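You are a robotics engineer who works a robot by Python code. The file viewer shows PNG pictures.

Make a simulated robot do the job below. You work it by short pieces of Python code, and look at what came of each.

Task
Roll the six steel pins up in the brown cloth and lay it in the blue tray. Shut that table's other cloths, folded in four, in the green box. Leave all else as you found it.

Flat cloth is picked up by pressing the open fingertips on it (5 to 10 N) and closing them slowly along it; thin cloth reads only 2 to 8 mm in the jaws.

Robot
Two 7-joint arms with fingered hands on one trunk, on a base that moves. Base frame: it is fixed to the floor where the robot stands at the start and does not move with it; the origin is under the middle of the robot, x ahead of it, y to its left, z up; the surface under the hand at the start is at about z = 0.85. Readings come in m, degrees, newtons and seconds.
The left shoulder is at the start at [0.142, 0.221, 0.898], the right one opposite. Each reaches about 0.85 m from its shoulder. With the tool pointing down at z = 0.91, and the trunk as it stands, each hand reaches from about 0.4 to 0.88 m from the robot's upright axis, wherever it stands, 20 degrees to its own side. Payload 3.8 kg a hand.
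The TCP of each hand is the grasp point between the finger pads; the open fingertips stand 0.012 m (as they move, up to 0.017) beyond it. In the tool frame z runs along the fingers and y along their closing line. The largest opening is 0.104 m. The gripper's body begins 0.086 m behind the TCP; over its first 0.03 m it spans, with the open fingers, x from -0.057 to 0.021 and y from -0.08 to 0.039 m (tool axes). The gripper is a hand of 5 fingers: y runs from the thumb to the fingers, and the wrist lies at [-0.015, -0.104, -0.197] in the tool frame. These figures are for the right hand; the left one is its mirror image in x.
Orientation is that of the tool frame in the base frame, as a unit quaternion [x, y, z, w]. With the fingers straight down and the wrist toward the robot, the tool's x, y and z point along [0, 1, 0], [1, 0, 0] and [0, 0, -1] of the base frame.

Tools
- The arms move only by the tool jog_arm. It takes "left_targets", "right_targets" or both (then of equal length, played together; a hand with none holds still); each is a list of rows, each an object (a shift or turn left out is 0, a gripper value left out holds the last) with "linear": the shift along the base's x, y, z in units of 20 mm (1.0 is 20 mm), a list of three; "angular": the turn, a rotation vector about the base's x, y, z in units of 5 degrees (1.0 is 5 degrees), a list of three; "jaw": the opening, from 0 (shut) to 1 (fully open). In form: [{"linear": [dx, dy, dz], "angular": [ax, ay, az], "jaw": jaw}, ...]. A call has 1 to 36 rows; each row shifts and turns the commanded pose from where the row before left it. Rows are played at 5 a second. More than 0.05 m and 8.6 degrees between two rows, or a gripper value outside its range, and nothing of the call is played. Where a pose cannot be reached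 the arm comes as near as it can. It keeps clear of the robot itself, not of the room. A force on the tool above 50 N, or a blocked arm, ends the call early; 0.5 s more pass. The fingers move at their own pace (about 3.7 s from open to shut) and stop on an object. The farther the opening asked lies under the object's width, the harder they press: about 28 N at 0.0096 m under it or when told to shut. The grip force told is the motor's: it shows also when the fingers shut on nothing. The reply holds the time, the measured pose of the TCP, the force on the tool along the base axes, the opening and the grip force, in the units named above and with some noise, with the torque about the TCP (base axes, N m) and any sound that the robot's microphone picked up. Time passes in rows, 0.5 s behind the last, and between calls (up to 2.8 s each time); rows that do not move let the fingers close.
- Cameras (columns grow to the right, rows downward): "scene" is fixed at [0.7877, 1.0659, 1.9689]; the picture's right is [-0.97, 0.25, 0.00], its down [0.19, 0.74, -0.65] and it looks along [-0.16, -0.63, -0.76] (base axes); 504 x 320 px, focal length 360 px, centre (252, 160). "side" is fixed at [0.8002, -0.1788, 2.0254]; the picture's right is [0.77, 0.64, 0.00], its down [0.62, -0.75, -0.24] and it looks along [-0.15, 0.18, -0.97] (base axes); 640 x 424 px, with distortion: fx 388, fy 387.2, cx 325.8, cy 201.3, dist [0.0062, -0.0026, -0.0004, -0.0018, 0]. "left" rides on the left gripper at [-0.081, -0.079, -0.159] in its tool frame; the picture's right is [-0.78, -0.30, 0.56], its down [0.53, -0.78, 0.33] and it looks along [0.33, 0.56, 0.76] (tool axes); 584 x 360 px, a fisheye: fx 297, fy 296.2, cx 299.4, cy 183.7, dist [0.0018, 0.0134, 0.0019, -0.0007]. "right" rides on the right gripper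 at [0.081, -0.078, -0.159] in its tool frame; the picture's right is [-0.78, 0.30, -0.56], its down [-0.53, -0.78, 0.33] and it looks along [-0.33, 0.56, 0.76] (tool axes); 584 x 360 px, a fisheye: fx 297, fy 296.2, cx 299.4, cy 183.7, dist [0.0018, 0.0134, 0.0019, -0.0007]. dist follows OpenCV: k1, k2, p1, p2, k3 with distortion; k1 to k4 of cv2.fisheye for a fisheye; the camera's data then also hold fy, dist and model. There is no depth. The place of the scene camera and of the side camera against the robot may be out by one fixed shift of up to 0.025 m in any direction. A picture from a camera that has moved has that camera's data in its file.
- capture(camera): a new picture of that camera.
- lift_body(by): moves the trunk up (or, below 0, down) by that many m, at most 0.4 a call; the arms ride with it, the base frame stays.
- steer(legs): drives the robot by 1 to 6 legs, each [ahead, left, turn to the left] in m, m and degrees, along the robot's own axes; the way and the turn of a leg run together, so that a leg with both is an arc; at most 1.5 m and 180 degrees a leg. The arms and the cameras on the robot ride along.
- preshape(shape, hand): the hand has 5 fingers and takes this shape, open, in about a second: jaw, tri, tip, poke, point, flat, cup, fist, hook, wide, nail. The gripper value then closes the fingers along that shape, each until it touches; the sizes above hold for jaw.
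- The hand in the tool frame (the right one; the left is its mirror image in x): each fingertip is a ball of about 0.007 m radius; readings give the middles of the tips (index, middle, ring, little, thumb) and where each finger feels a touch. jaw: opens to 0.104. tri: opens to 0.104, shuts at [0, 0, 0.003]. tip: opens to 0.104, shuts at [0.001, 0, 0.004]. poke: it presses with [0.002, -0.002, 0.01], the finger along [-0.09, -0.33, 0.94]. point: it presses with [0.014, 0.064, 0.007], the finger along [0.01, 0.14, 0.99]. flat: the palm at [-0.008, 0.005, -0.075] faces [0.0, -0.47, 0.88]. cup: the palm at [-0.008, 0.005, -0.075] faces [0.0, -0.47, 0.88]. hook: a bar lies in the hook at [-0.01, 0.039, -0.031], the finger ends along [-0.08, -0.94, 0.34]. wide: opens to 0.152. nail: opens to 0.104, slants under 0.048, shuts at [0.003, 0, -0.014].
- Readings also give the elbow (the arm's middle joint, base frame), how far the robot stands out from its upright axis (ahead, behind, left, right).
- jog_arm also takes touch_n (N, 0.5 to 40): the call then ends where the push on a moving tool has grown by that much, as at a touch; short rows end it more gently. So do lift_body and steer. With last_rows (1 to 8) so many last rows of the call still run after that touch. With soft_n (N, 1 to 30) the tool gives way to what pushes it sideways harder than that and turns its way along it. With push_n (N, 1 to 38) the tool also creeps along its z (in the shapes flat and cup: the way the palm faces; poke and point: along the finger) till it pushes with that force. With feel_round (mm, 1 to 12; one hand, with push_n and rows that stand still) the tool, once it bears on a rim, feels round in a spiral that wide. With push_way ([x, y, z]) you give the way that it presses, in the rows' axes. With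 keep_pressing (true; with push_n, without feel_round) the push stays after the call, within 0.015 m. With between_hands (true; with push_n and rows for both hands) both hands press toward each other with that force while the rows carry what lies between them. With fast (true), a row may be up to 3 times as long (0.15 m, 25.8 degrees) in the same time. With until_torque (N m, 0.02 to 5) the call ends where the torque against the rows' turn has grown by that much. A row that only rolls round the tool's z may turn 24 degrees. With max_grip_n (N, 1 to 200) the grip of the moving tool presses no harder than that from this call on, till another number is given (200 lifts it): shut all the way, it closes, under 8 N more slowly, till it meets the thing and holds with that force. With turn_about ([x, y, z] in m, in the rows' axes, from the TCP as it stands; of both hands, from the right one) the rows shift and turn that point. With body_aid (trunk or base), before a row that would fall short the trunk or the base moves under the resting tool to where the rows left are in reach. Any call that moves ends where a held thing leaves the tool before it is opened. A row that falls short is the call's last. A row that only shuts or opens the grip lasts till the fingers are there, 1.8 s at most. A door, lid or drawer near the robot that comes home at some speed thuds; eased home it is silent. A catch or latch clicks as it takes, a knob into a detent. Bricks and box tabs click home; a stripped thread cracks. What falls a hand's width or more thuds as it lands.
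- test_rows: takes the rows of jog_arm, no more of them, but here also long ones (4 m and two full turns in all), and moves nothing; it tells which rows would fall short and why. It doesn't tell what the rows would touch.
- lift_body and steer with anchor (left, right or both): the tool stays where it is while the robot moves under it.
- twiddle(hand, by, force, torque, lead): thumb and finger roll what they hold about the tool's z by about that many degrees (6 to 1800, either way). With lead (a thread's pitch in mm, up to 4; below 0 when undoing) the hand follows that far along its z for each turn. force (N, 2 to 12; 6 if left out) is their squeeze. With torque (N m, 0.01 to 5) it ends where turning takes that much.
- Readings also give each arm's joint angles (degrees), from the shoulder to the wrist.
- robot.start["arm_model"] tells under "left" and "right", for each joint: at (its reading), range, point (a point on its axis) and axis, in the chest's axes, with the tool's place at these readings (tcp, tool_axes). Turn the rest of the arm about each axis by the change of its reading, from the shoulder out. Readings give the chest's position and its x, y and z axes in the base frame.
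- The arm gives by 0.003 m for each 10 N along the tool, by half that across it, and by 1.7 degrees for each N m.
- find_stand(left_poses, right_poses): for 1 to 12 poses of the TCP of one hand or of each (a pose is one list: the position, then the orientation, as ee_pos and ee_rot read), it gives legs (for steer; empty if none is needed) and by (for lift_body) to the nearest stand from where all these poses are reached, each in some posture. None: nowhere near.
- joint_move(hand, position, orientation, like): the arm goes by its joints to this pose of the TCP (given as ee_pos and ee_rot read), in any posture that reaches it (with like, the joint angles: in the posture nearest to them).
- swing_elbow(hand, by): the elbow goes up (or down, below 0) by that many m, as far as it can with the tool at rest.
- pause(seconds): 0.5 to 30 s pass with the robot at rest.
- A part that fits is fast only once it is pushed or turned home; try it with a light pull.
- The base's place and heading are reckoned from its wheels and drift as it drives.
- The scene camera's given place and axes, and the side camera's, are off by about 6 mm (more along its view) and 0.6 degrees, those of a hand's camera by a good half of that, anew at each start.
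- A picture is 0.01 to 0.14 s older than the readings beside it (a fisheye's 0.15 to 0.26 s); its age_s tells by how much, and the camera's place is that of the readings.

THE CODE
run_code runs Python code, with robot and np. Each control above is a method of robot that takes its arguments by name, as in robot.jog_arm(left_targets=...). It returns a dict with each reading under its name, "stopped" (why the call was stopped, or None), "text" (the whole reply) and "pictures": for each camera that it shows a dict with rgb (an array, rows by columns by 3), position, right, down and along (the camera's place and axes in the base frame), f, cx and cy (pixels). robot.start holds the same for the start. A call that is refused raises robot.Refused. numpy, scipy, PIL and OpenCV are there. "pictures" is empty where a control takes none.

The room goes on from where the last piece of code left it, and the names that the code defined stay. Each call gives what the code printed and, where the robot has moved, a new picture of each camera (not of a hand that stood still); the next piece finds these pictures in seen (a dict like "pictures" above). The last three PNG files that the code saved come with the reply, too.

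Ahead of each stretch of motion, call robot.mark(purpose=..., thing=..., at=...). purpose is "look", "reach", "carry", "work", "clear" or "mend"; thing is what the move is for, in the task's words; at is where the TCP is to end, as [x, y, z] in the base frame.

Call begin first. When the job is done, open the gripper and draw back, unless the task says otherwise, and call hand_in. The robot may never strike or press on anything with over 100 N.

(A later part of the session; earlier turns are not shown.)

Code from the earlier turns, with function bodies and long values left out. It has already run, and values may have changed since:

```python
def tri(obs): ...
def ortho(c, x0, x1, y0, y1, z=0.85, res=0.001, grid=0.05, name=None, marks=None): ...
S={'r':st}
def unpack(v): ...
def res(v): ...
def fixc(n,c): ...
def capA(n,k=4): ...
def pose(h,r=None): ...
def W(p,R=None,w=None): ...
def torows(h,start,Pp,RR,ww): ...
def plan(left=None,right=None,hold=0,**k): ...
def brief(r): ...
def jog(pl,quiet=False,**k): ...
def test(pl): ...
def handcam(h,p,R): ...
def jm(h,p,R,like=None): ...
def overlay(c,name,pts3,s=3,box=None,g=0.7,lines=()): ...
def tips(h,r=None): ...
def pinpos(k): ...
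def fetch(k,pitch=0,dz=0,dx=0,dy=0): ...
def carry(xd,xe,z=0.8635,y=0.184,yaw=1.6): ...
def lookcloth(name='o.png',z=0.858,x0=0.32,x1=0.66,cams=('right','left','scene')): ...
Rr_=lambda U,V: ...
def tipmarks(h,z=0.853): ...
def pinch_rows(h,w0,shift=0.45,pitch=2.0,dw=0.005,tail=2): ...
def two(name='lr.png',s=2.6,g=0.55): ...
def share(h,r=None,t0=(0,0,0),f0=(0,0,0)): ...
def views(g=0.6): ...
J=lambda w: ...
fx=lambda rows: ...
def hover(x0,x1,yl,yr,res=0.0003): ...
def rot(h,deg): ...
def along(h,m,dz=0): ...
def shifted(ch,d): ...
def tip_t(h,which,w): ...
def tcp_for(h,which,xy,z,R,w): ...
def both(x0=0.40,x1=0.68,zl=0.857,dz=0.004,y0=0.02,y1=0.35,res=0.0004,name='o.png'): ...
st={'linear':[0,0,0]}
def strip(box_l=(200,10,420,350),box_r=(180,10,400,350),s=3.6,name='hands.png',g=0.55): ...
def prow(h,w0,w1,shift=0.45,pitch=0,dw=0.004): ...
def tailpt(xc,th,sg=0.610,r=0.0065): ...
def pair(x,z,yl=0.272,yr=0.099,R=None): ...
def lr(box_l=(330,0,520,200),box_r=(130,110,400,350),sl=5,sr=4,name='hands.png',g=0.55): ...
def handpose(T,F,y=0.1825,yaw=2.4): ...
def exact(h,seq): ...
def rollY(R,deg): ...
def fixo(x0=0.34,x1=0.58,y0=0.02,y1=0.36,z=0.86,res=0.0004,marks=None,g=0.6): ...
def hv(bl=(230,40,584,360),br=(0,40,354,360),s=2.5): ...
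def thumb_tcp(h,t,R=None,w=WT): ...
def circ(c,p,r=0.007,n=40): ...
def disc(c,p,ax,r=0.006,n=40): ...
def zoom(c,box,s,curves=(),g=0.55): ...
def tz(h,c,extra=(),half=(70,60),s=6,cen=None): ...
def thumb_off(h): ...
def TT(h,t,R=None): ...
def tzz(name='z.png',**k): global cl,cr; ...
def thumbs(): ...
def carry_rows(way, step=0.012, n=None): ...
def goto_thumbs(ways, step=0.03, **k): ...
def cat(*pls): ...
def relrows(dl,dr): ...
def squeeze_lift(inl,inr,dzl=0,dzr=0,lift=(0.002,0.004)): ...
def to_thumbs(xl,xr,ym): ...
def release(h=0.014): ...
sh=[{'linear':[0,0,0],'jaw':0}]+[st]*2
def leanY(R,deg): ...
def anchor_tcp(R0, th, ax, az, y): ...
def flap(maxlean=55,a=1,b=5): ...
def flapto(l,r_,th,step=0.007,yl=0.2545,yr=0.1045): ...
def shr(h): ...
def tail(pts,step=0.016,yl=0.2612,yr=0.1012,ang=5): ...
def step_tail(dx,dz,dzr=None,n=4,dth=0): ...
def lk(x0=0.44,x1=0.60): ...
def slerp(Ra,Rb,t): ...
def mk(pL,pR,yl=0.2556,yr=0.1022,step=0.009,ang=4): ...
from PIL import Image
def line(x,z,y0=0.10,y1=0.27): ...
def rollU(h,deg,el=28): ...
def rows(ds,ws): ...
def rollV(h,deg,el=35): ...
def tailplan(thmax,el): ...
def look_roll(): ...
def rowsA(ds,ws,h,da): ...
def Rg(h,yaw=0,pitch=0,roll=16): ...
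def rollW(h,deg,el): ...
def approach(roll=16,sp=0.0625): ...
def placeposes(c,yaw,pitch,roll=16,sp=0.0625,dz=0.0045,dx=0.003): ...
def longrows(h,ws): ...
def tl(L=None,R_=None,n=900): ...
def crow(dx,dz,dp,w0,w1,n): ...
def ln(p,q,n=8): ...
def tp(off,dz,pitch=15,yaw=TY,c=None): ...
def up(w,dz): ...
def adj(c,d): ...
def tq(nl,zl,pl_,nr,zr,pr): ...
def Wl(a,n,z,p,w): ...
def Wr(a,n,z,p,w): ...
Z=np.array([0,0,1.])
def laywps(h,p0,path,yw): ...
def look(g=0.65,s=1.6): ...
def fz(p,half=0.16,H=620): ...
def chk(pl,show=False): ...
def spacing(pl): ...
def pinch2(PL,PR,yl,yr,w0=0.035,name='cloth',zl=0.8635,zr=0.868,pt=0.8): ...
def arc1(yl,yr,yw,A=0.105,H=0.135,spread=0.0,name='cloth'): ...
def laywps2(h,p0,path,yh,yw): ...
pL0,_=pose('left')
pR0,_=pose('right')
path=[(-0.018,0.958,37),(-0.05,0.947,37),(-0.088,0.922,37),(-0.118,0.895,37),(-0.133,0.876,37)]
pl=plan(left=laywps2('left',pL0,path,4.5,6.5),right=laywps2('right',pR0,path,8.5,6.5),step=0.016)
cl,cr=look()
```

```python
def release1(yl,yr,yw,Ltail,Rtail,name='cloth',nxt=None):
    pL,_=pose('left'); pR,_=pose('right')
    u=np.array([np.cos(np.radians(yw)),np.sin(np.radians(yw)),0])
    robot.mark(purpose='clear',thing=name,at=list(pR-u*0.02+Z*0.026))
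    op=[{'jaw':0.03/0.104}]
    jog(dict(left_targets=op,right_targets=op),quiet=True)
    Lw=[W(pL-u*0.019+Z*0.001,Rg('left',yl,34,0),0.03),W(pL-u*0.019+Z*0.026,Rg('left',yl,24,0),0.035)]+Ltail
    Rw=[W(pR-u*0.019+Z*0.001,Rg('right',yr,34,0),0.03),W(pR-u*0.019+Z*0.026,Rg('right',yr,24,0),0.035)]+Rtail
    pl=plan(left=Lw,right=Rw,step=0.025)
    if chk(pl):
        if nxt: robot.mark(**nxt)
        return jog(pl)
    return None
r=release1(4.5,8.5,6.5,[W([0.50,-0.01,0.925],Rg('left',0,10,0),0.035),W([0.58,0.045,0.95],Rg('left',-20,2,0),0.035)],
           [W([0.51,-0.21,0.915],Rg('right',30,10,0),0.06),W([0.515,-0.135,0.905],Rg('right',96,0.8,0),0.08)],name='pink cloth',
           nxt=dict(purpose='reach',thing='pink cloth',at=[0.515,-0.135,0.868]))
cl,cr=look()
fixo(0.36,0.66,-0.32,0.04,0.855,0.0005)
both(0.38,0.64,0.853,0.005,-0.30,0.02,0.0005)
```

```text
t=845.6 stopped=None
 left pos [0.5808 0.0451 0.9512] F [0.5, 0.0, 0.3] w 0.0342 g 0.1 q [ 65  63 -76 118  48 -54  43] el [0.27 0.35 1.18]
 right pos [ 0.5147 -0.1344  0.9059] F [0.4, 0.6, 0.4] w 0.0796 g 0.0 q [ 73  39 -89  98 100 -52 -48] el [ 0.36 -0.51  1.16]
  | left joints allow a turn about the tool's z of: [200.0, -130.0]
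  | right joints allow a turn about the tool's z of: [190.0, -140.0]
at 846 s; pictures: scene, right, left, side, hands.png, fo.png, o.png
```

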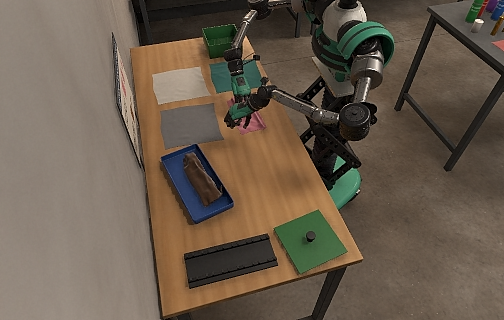

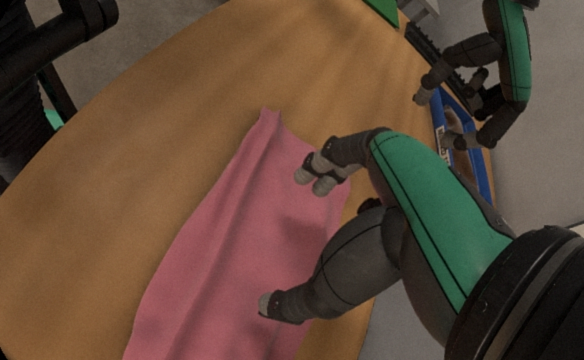

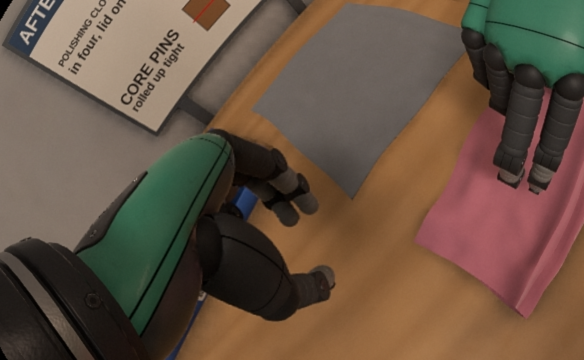

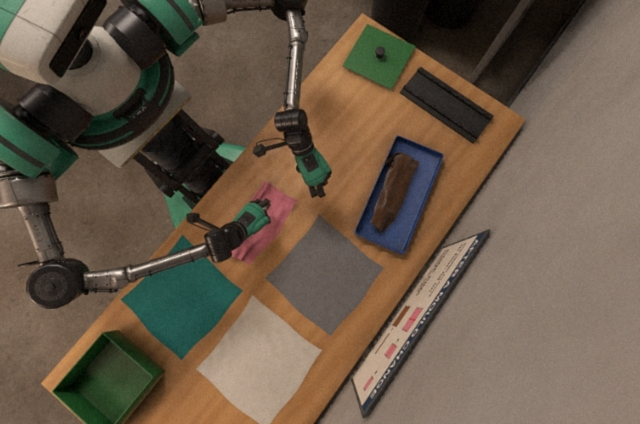

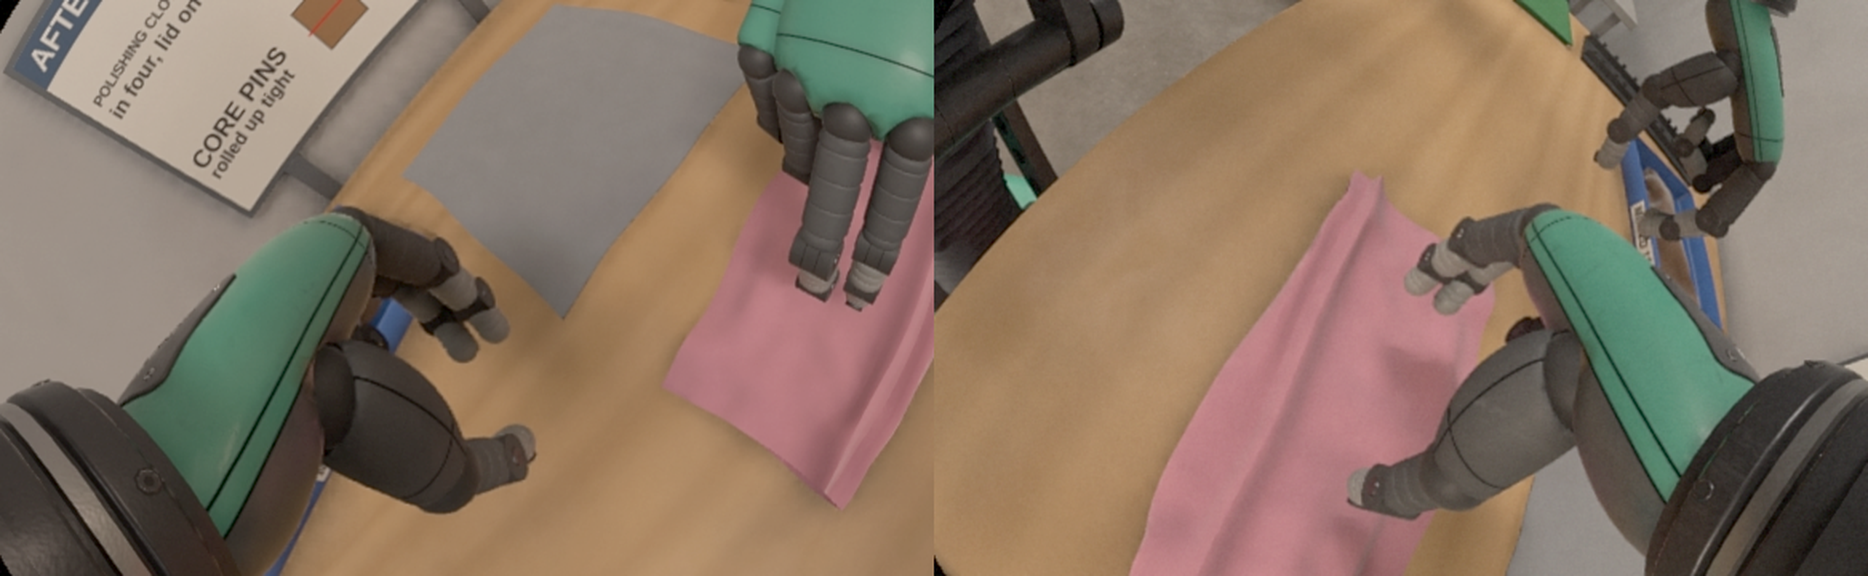

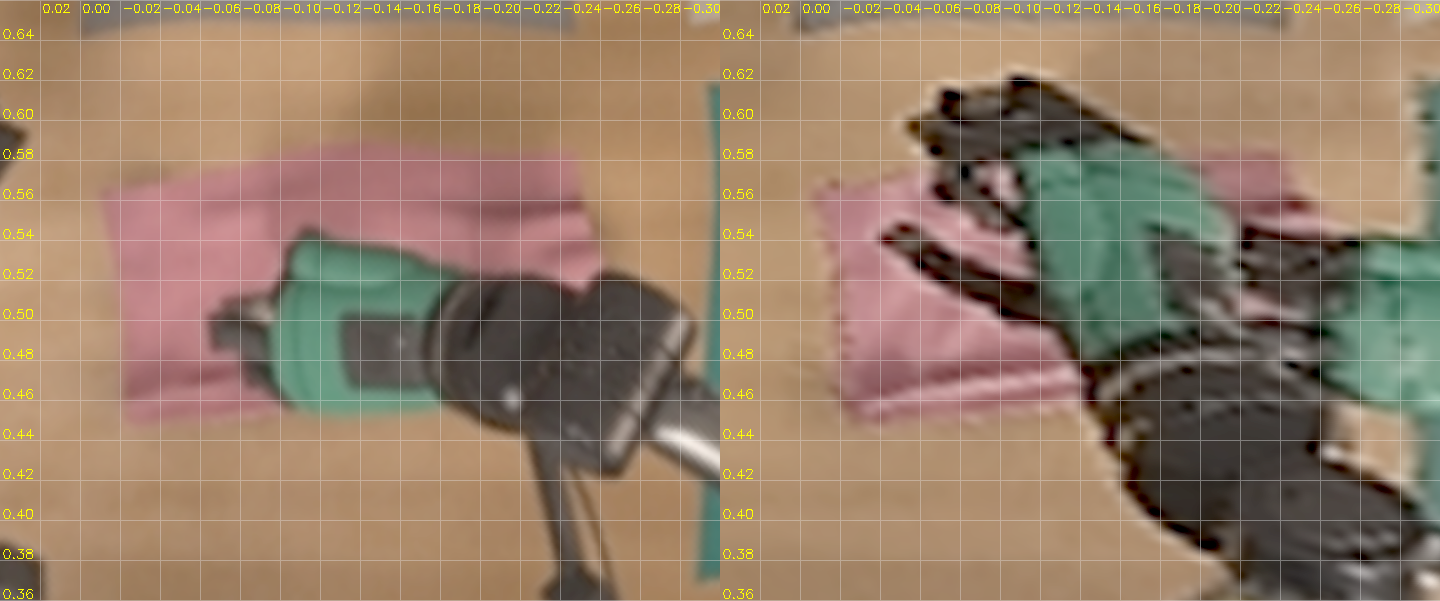

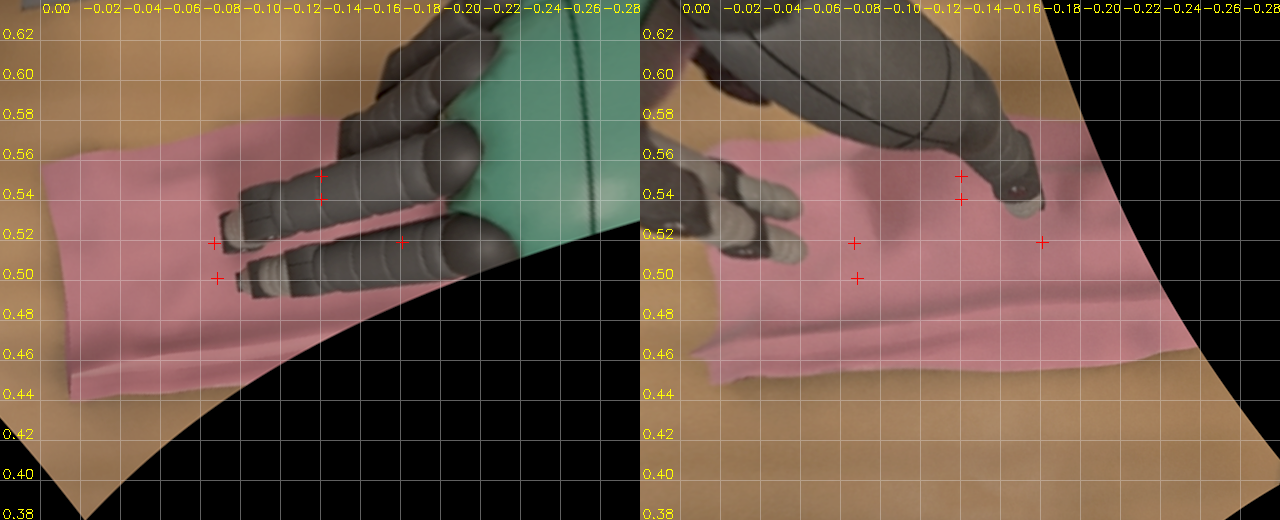

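```python
print(S['r']['right_fingertips'])
pl=plan(right=[W([0.520,-0.136,0.884],Rg('right',95,1.0,0),0.08),W([0.520,-0.136,0.8705],Rg('right',95,1.0,0),0.08)])
r=jog(pl,quiet=True)
r=jog(dict(right_targets=[st]*3),push_n=9)
robot.mark(purpose='work',thing='pink cloth',at=[0.52,-0.136,0.866])
r=jog(dict(right_targets=prow('right',0.08,0.036,shift=0,pitch=0)),push_n=9)
cl,cr=look()
fixo(0.36,0.66,-0.32,0.04,0.855,0.0005)
```

```text
[[0.009, 0.0471, 0.0042], [-0.0088, 0.0469, 0.0036], [-0.025, -0.008, -0.0554], [-0.0365, -0.0088, -0.062], [0.0006, -0.0469, 0.0029]]
t=847.8 stopped=None
 left pos [0.5798 0.0454 0.9507] F [0.5, -0.1, 0.3] w 0.0342 g 0.1 q [ 65  63 -76 118  48 -54  43] el [0.26 0.34 1.18]
 right pos [ 0.5205 -0.1355  0.8656] F [-0.5, 0.1, 10.9] w 0.0818 g 0.0 q [ 70  37 -91  93 100 -48 -51] el [ 0.35 -0.5   1.15]
  | left_mean force: [0.45, -0.1, 0.25]
  | right_mean force: [0.18, 0.0, 5.91]
  | right joints allow a turn about the tool's z of: [190.0, -140.0]
t=853.1 stopped=None
 left pos [0.5802 0.0454 0.9509] F [0.0, -0.1, -0.1] w 0.0342 g 0.1 q [ 65  63 -76 118  48 -54  43] el [0.26 0.34 1.18]
 right pos [ 0.5204 -0.1349  0.8647] F [0.6, 0.8, 6.2] w 0.0261 g 2.8 q [ 69  37 -90  93 100 -48 -52] el [ 0.35 -0.5   1.15]
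  | left_mean force: [0.46, -0.04, 0.17]
  | right_mean force: [0.38, 0.57, 8.25]
  | right joints allow a turn about the tool's z of: [190.0, -140.0]
at 853 s; pictures: scene, right, side, hands.png, fo.png
```

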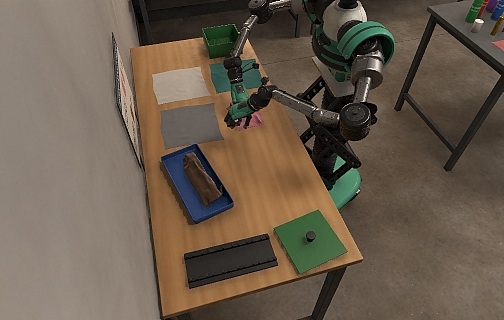

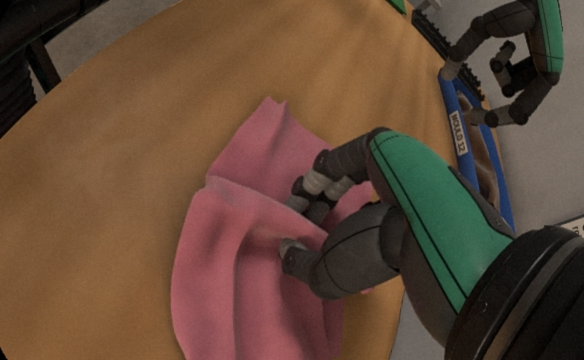

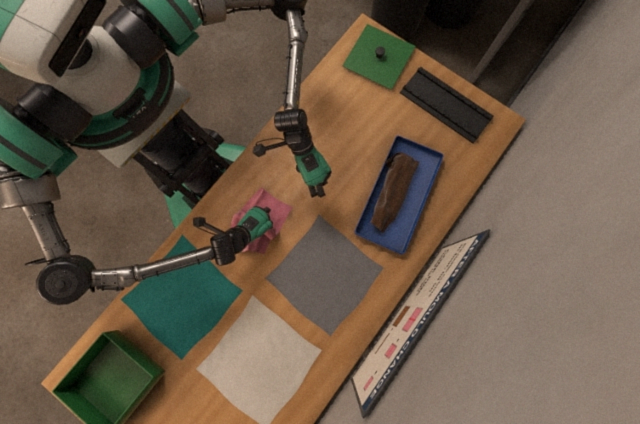

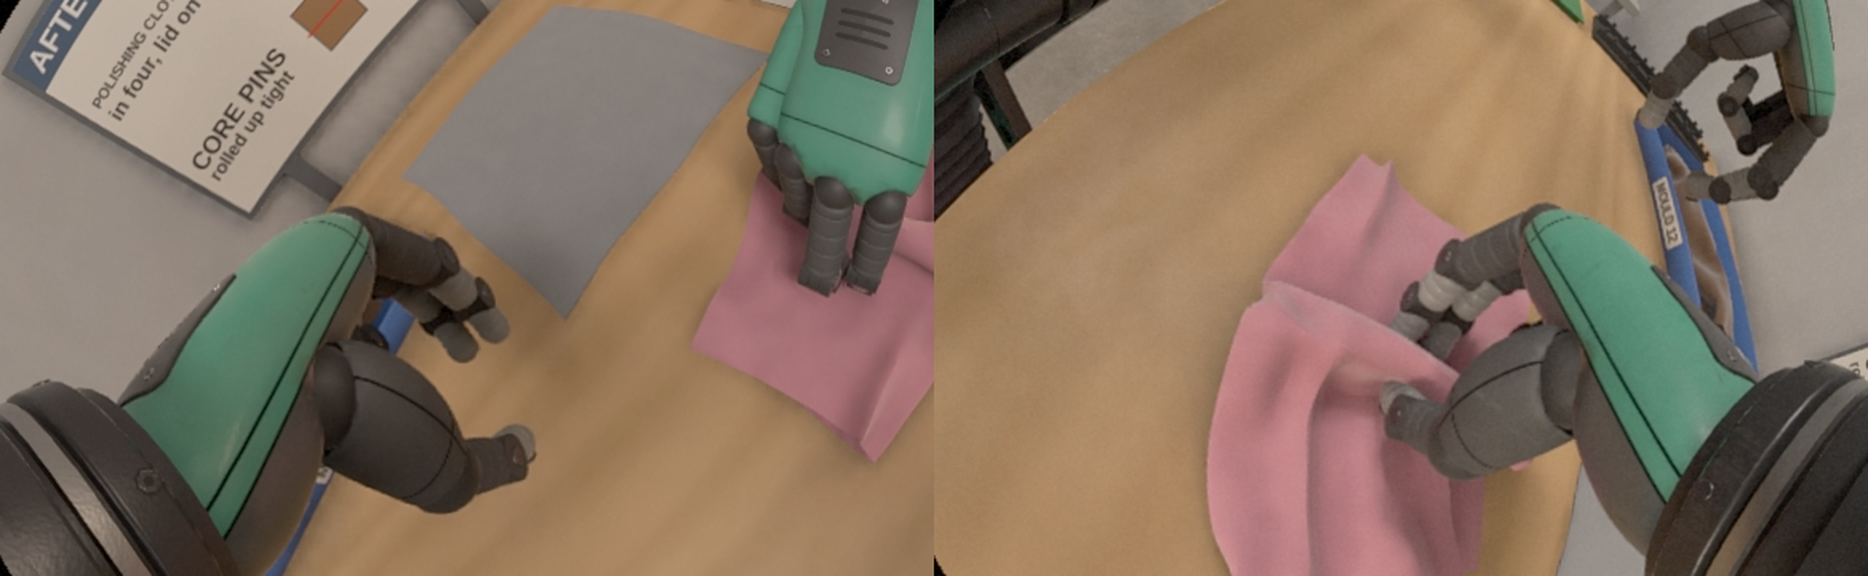

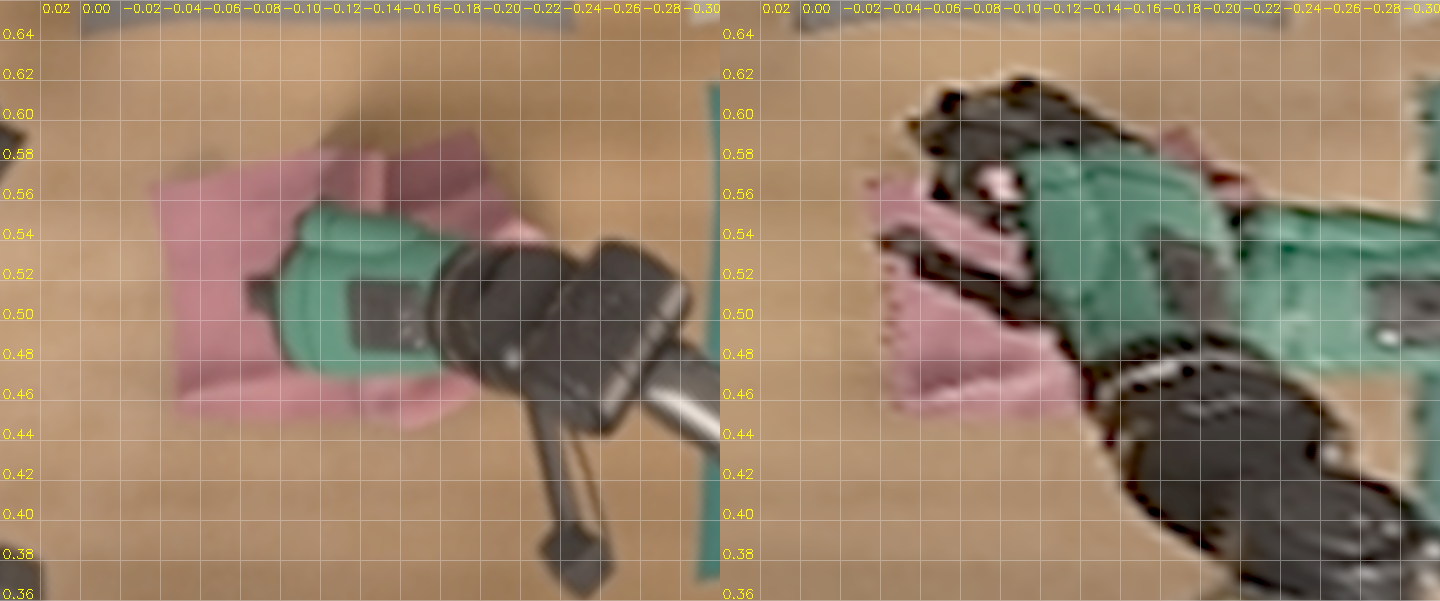

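```python
r=jog(dict(right_targets=prow('right',0.026,0.016,shift=0,pitch=-0.5)+sh),push_n=5,max_grip_n=15)
pR,_=pose('right')
cr0=capA('right',2)
pl=plan(right=[W(pR+Z*0.012,Rg('right',95,0.5,0)),W(pR+Z*0.05,Rg('right',95,0.5,0))],step=0.02)
r=jog(pl)
cl,cr=look()
fz([0.52,-0.14,0.90])
```

```text
t=854.7 stopped=None
 left pos [0.5801 0.0453 0.9509] F [0.2, -0.2, -0.2] w 0.0342 g 0.1 q [ 65  63 -76 118  48 -54  43] el [0.26 0.34 1.18]
 right pos [ 0.5202 -0.135   0.8654] F [0.3, 0.6, 6.4] w 0.0109 g 15.1 q [ 69  37 -90  93 100 -48 -51] el [ 0.36 -0.5   1.15]
  | left_mean force: [0.12, 0.01, -0.04]
  | right_mean force: [0.35, 1.09, 5.15]
  | right joints allow a turn about the tool's z of: [190.0, -140.0]
t=856.1 stopped=None
 left pos [0.5805 0.0453 0.9508] F [0.2, 0.2, 0.1] w 0.0342 g 0.1 q [ 65  63 -76 118  48 -54  43] el [0.26 0.34 1.18]
 right pos [ 0.5203 -0.1361  0.9121] F [0.2, 0.4, 0.0] w 0.0083 g 14.6 q [ 73  39 -88  97 100 -53 -46] el [ 0.36 -0.5   1.17]
  | right joints allow a turn about the tool's z of: [190.0, -140.0]
at 856 s; pictures: scene, right, side, hands.png, fz.png
```

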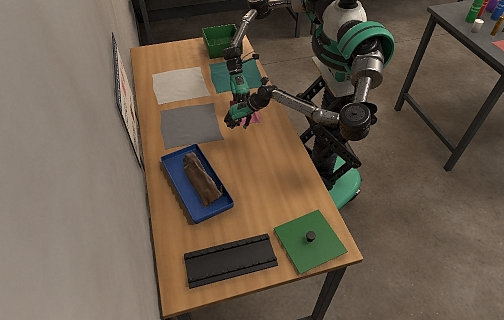

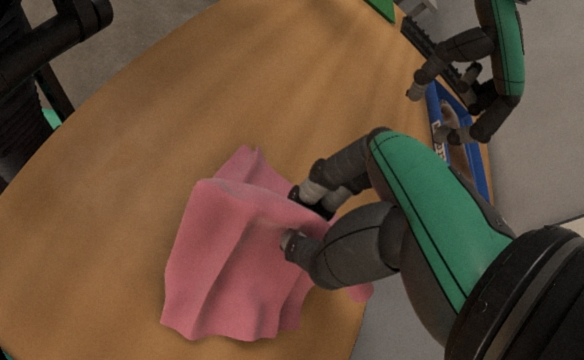

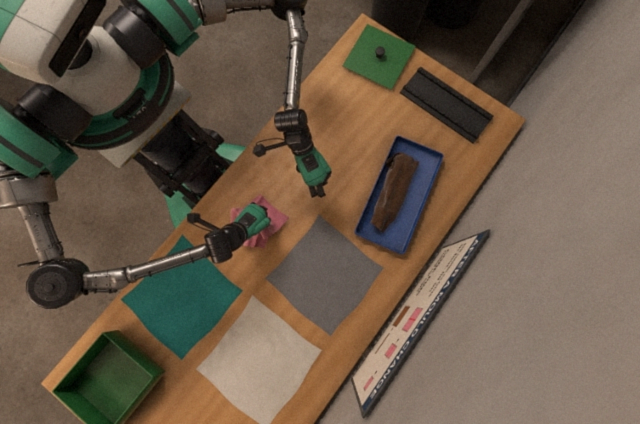

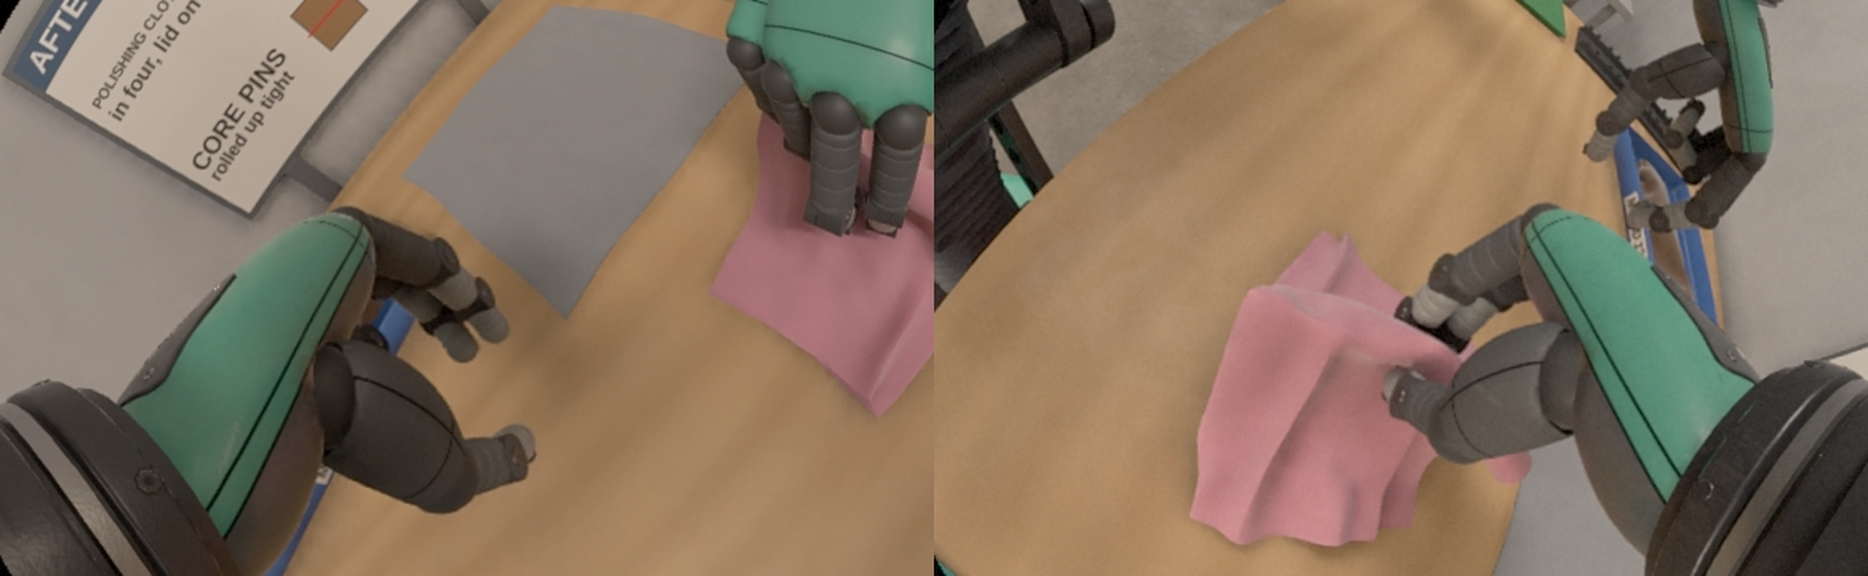

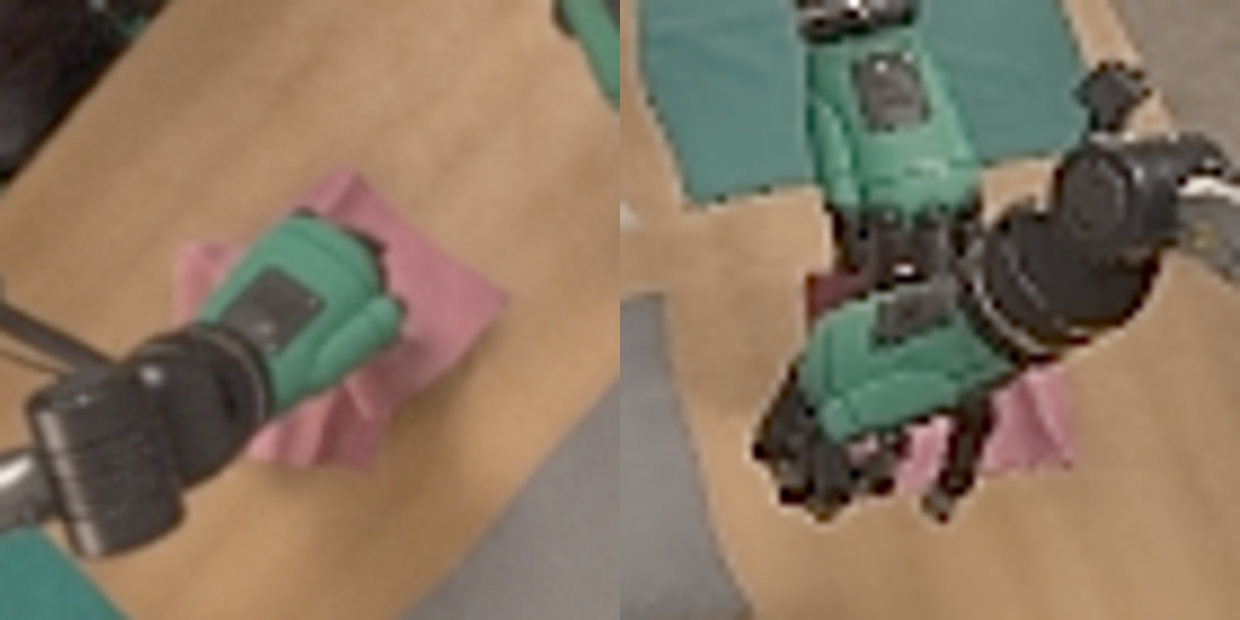

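```python
pl=plan(right=[W([0.5203,-0.136,0.958],Rg('right',95,0.5,0))],step=0.02)
r=jog(pl)
cl,cr=look()
fz([0.52,-0.14,0.91],0.13)
```

```text
t=857.3 stopped=None
 left pos [0.5805 0.0452 0.9509] F [0.0, 0.2, 0.2] w 0.0342 g 0.1 q [ 65  63 -76 118  48 -54  43] el [0.26 0.34 1.18]
 right pos [ 0.5199 -0.1364  0.9577] F [0.3, 0.4, 0.1] w 0.0083 g 14.8 q [ 78  40 -87 101 102 -56 -43] el [ 0.36 -0.51  1.19]
  | right joints allow a turn about the tool's z of: [190.0, -140.0]
at 858 s; pictures: scene, right, side, hands.png, fz.png
```

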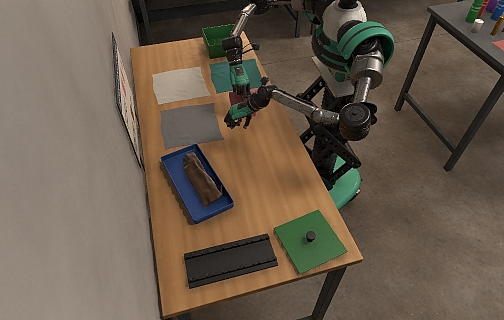

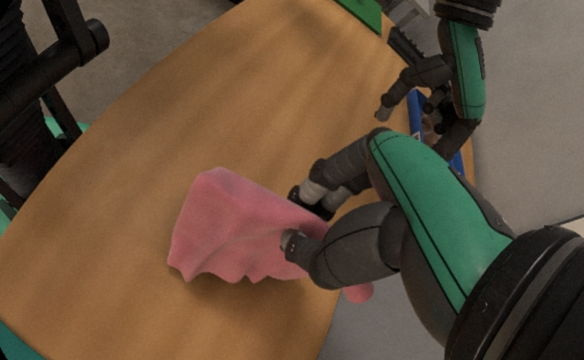

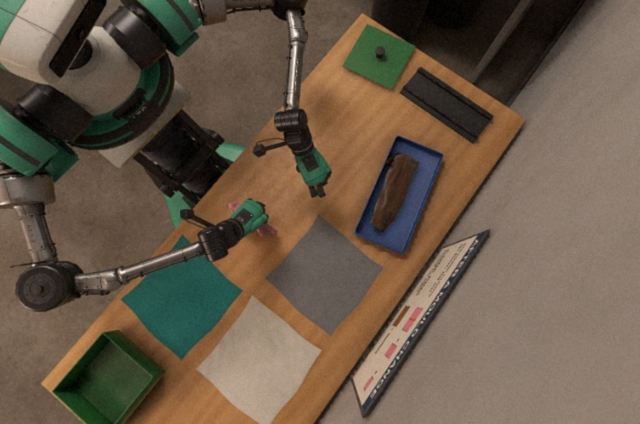

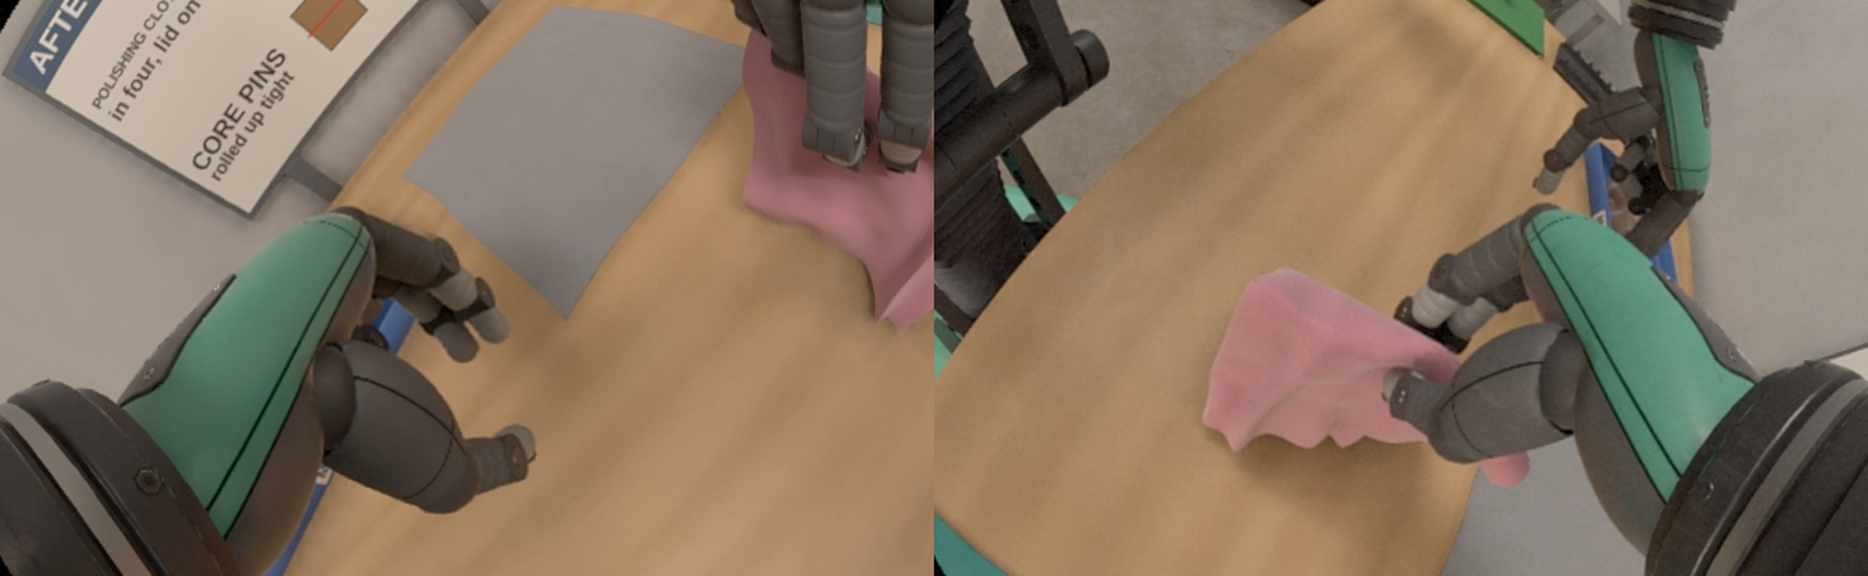

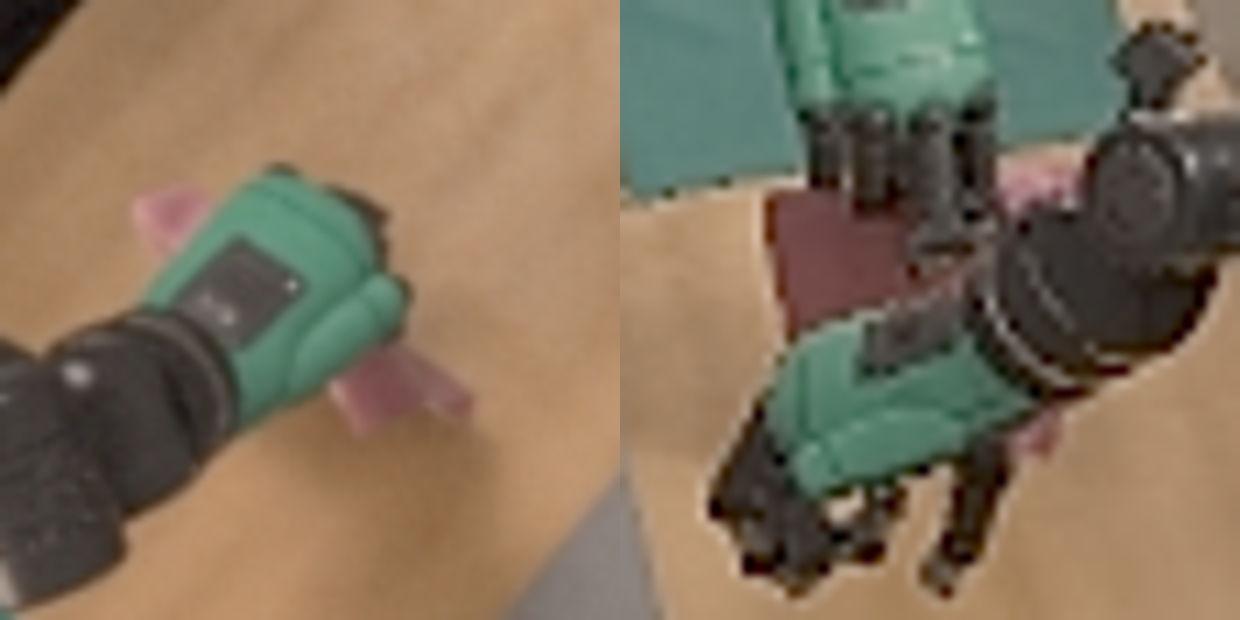

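```python
Rw=[W([0.527,-0.19,1.01],Rg('right',86,0,0)),W([0.535,-0.42,1.06],Rg('right',48,-4,0)),W([0.495,-0.65,1.07],Rg('right',10,-10,0)),W([0.48,-0.698,1.06],Rg('right',2,-12,0))]
pl=plan(right=Rw,step=0.035); print(len(pl['right_targets']))
print(tl(None,Rw+[W([0.475,-0.698,1.0],Rg('right',2,-15,0)),W([0.455,-0.698,0.955],Rg('right',2,-20,0)),W([0.53,-0.698,0.885],Rg('right',2,-15,0)),W([0.545,-0.698,0.95],Rg('right',2,-10,0))]))
if chk(pl):
    robot.mark(purpose='carry',thing='pink cloth',at=[0.53,-0.698,0.89])
    r=jog(pl)
    cl,cr=look()
    fz([0.5,-0.70,0.96],0.18)
    Image.fromarray(np.asarray(ortho(cr,0.38,0.66,-0.84,-0.56,z=0.933,res=0.0004,grid=0.02))).save('o.png')
```

```text
19
every row is in reach
t=863.2 stopped=None
 left pos [0.5804 0.0451 0.9508] F [0.0, -0.1, 0.0] w 0.0342 g 0.1 q [ 65  63 -76 118  48 -54  43] el [0.26 0.34 1.18]
 right pos [ 0.4801 -0.6986  1.0602] F [0.5, 0.3, 0.2] w 0.0076 g 14.8 q [ 85 101 -79  92  96 -68 -12] el [ 0.1  -0.64  1.26]
  | right joints allow a turn about the tool's z of: [100.0, -80.0]
at 864 s; pictures: scene, right, side, hands.png, fz.png, o.png
```

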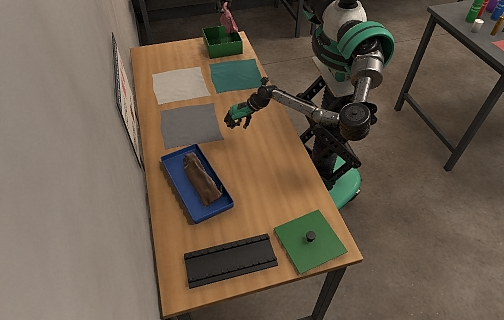

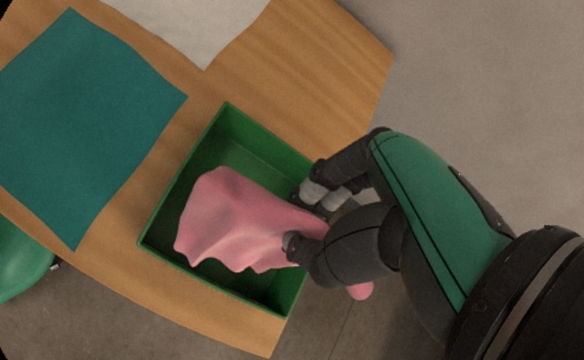

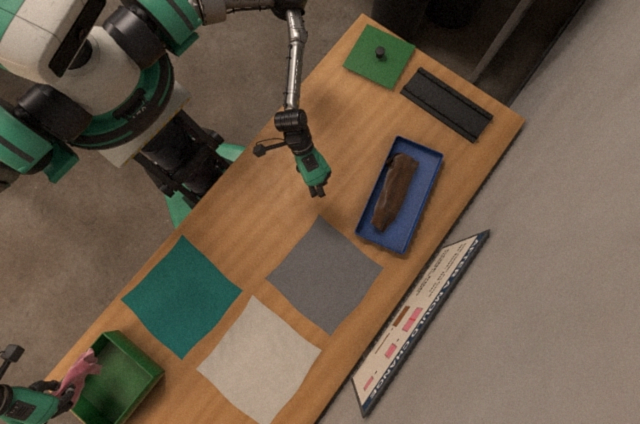

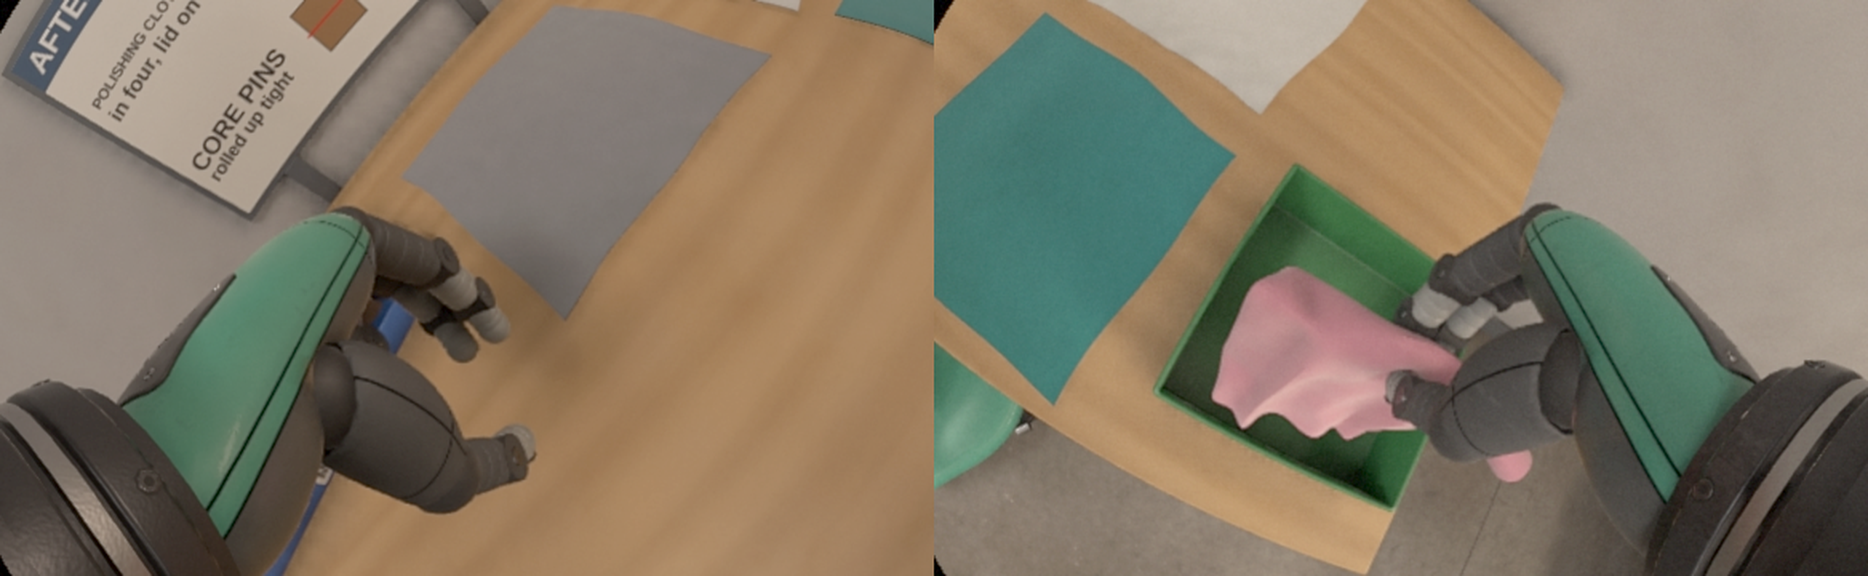

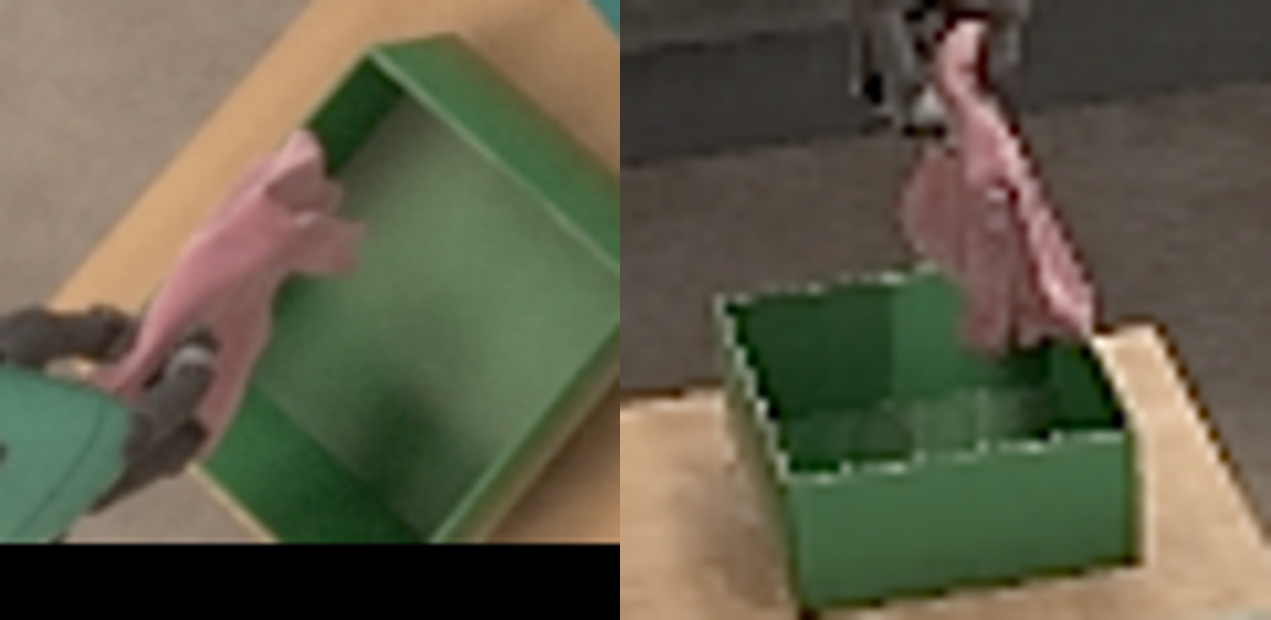

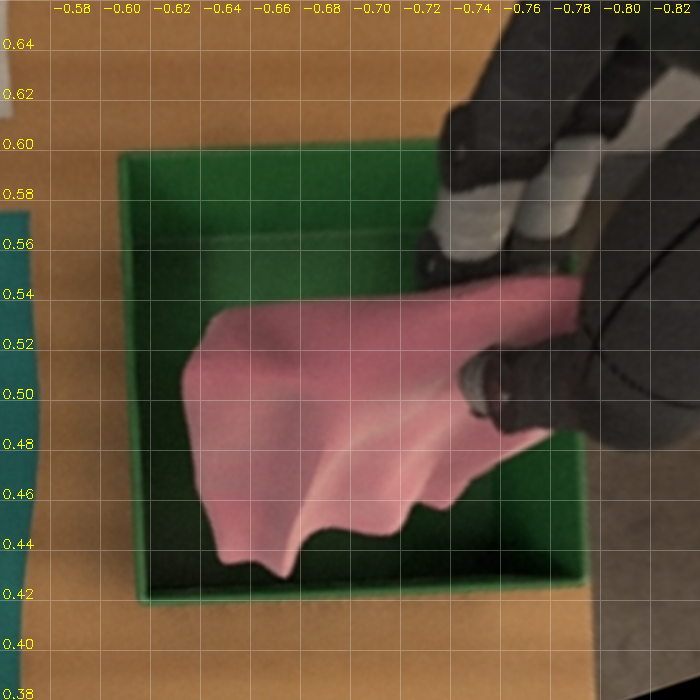

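```python
Rw=[W([0.490,-0.702,1.035],Rg('right',2,-12,0)),W([0.486,-0.702,1.0],Rg('right',2,-16,0)),W([0.472,-0.702,0.962],Rg('right',2,-24,0))]
pl=plan(right=Rw,step=0.02)
if chk(pl):
    r=jog(pl)
    cl,cr=look()
    fz([0.5,-0.70,0.92],0.15)
```

```text
t=865.7 stopped=None
 left pos [0.5805 0.0451 0.9507] F [0.1, -0.1, 0.5] w 0.0342 g 0.1 q [ 65  63 -76 118  48 -54  43] el [0.26 0.34 1.18]
 right pos [ 0.4717 -0.7016  0.9614] F [0.6, 0.0, 0.1] w 0.0076 g 15.1 q [ 77  92 -85  83  95 -67 -12] el [ 0.14 -0.64  1.25]
  | right joints allow a turn about the tool's z of: [160.0, -60.0]
at 866 s; pictures: scene, right, side, hands.png, fz.png
```

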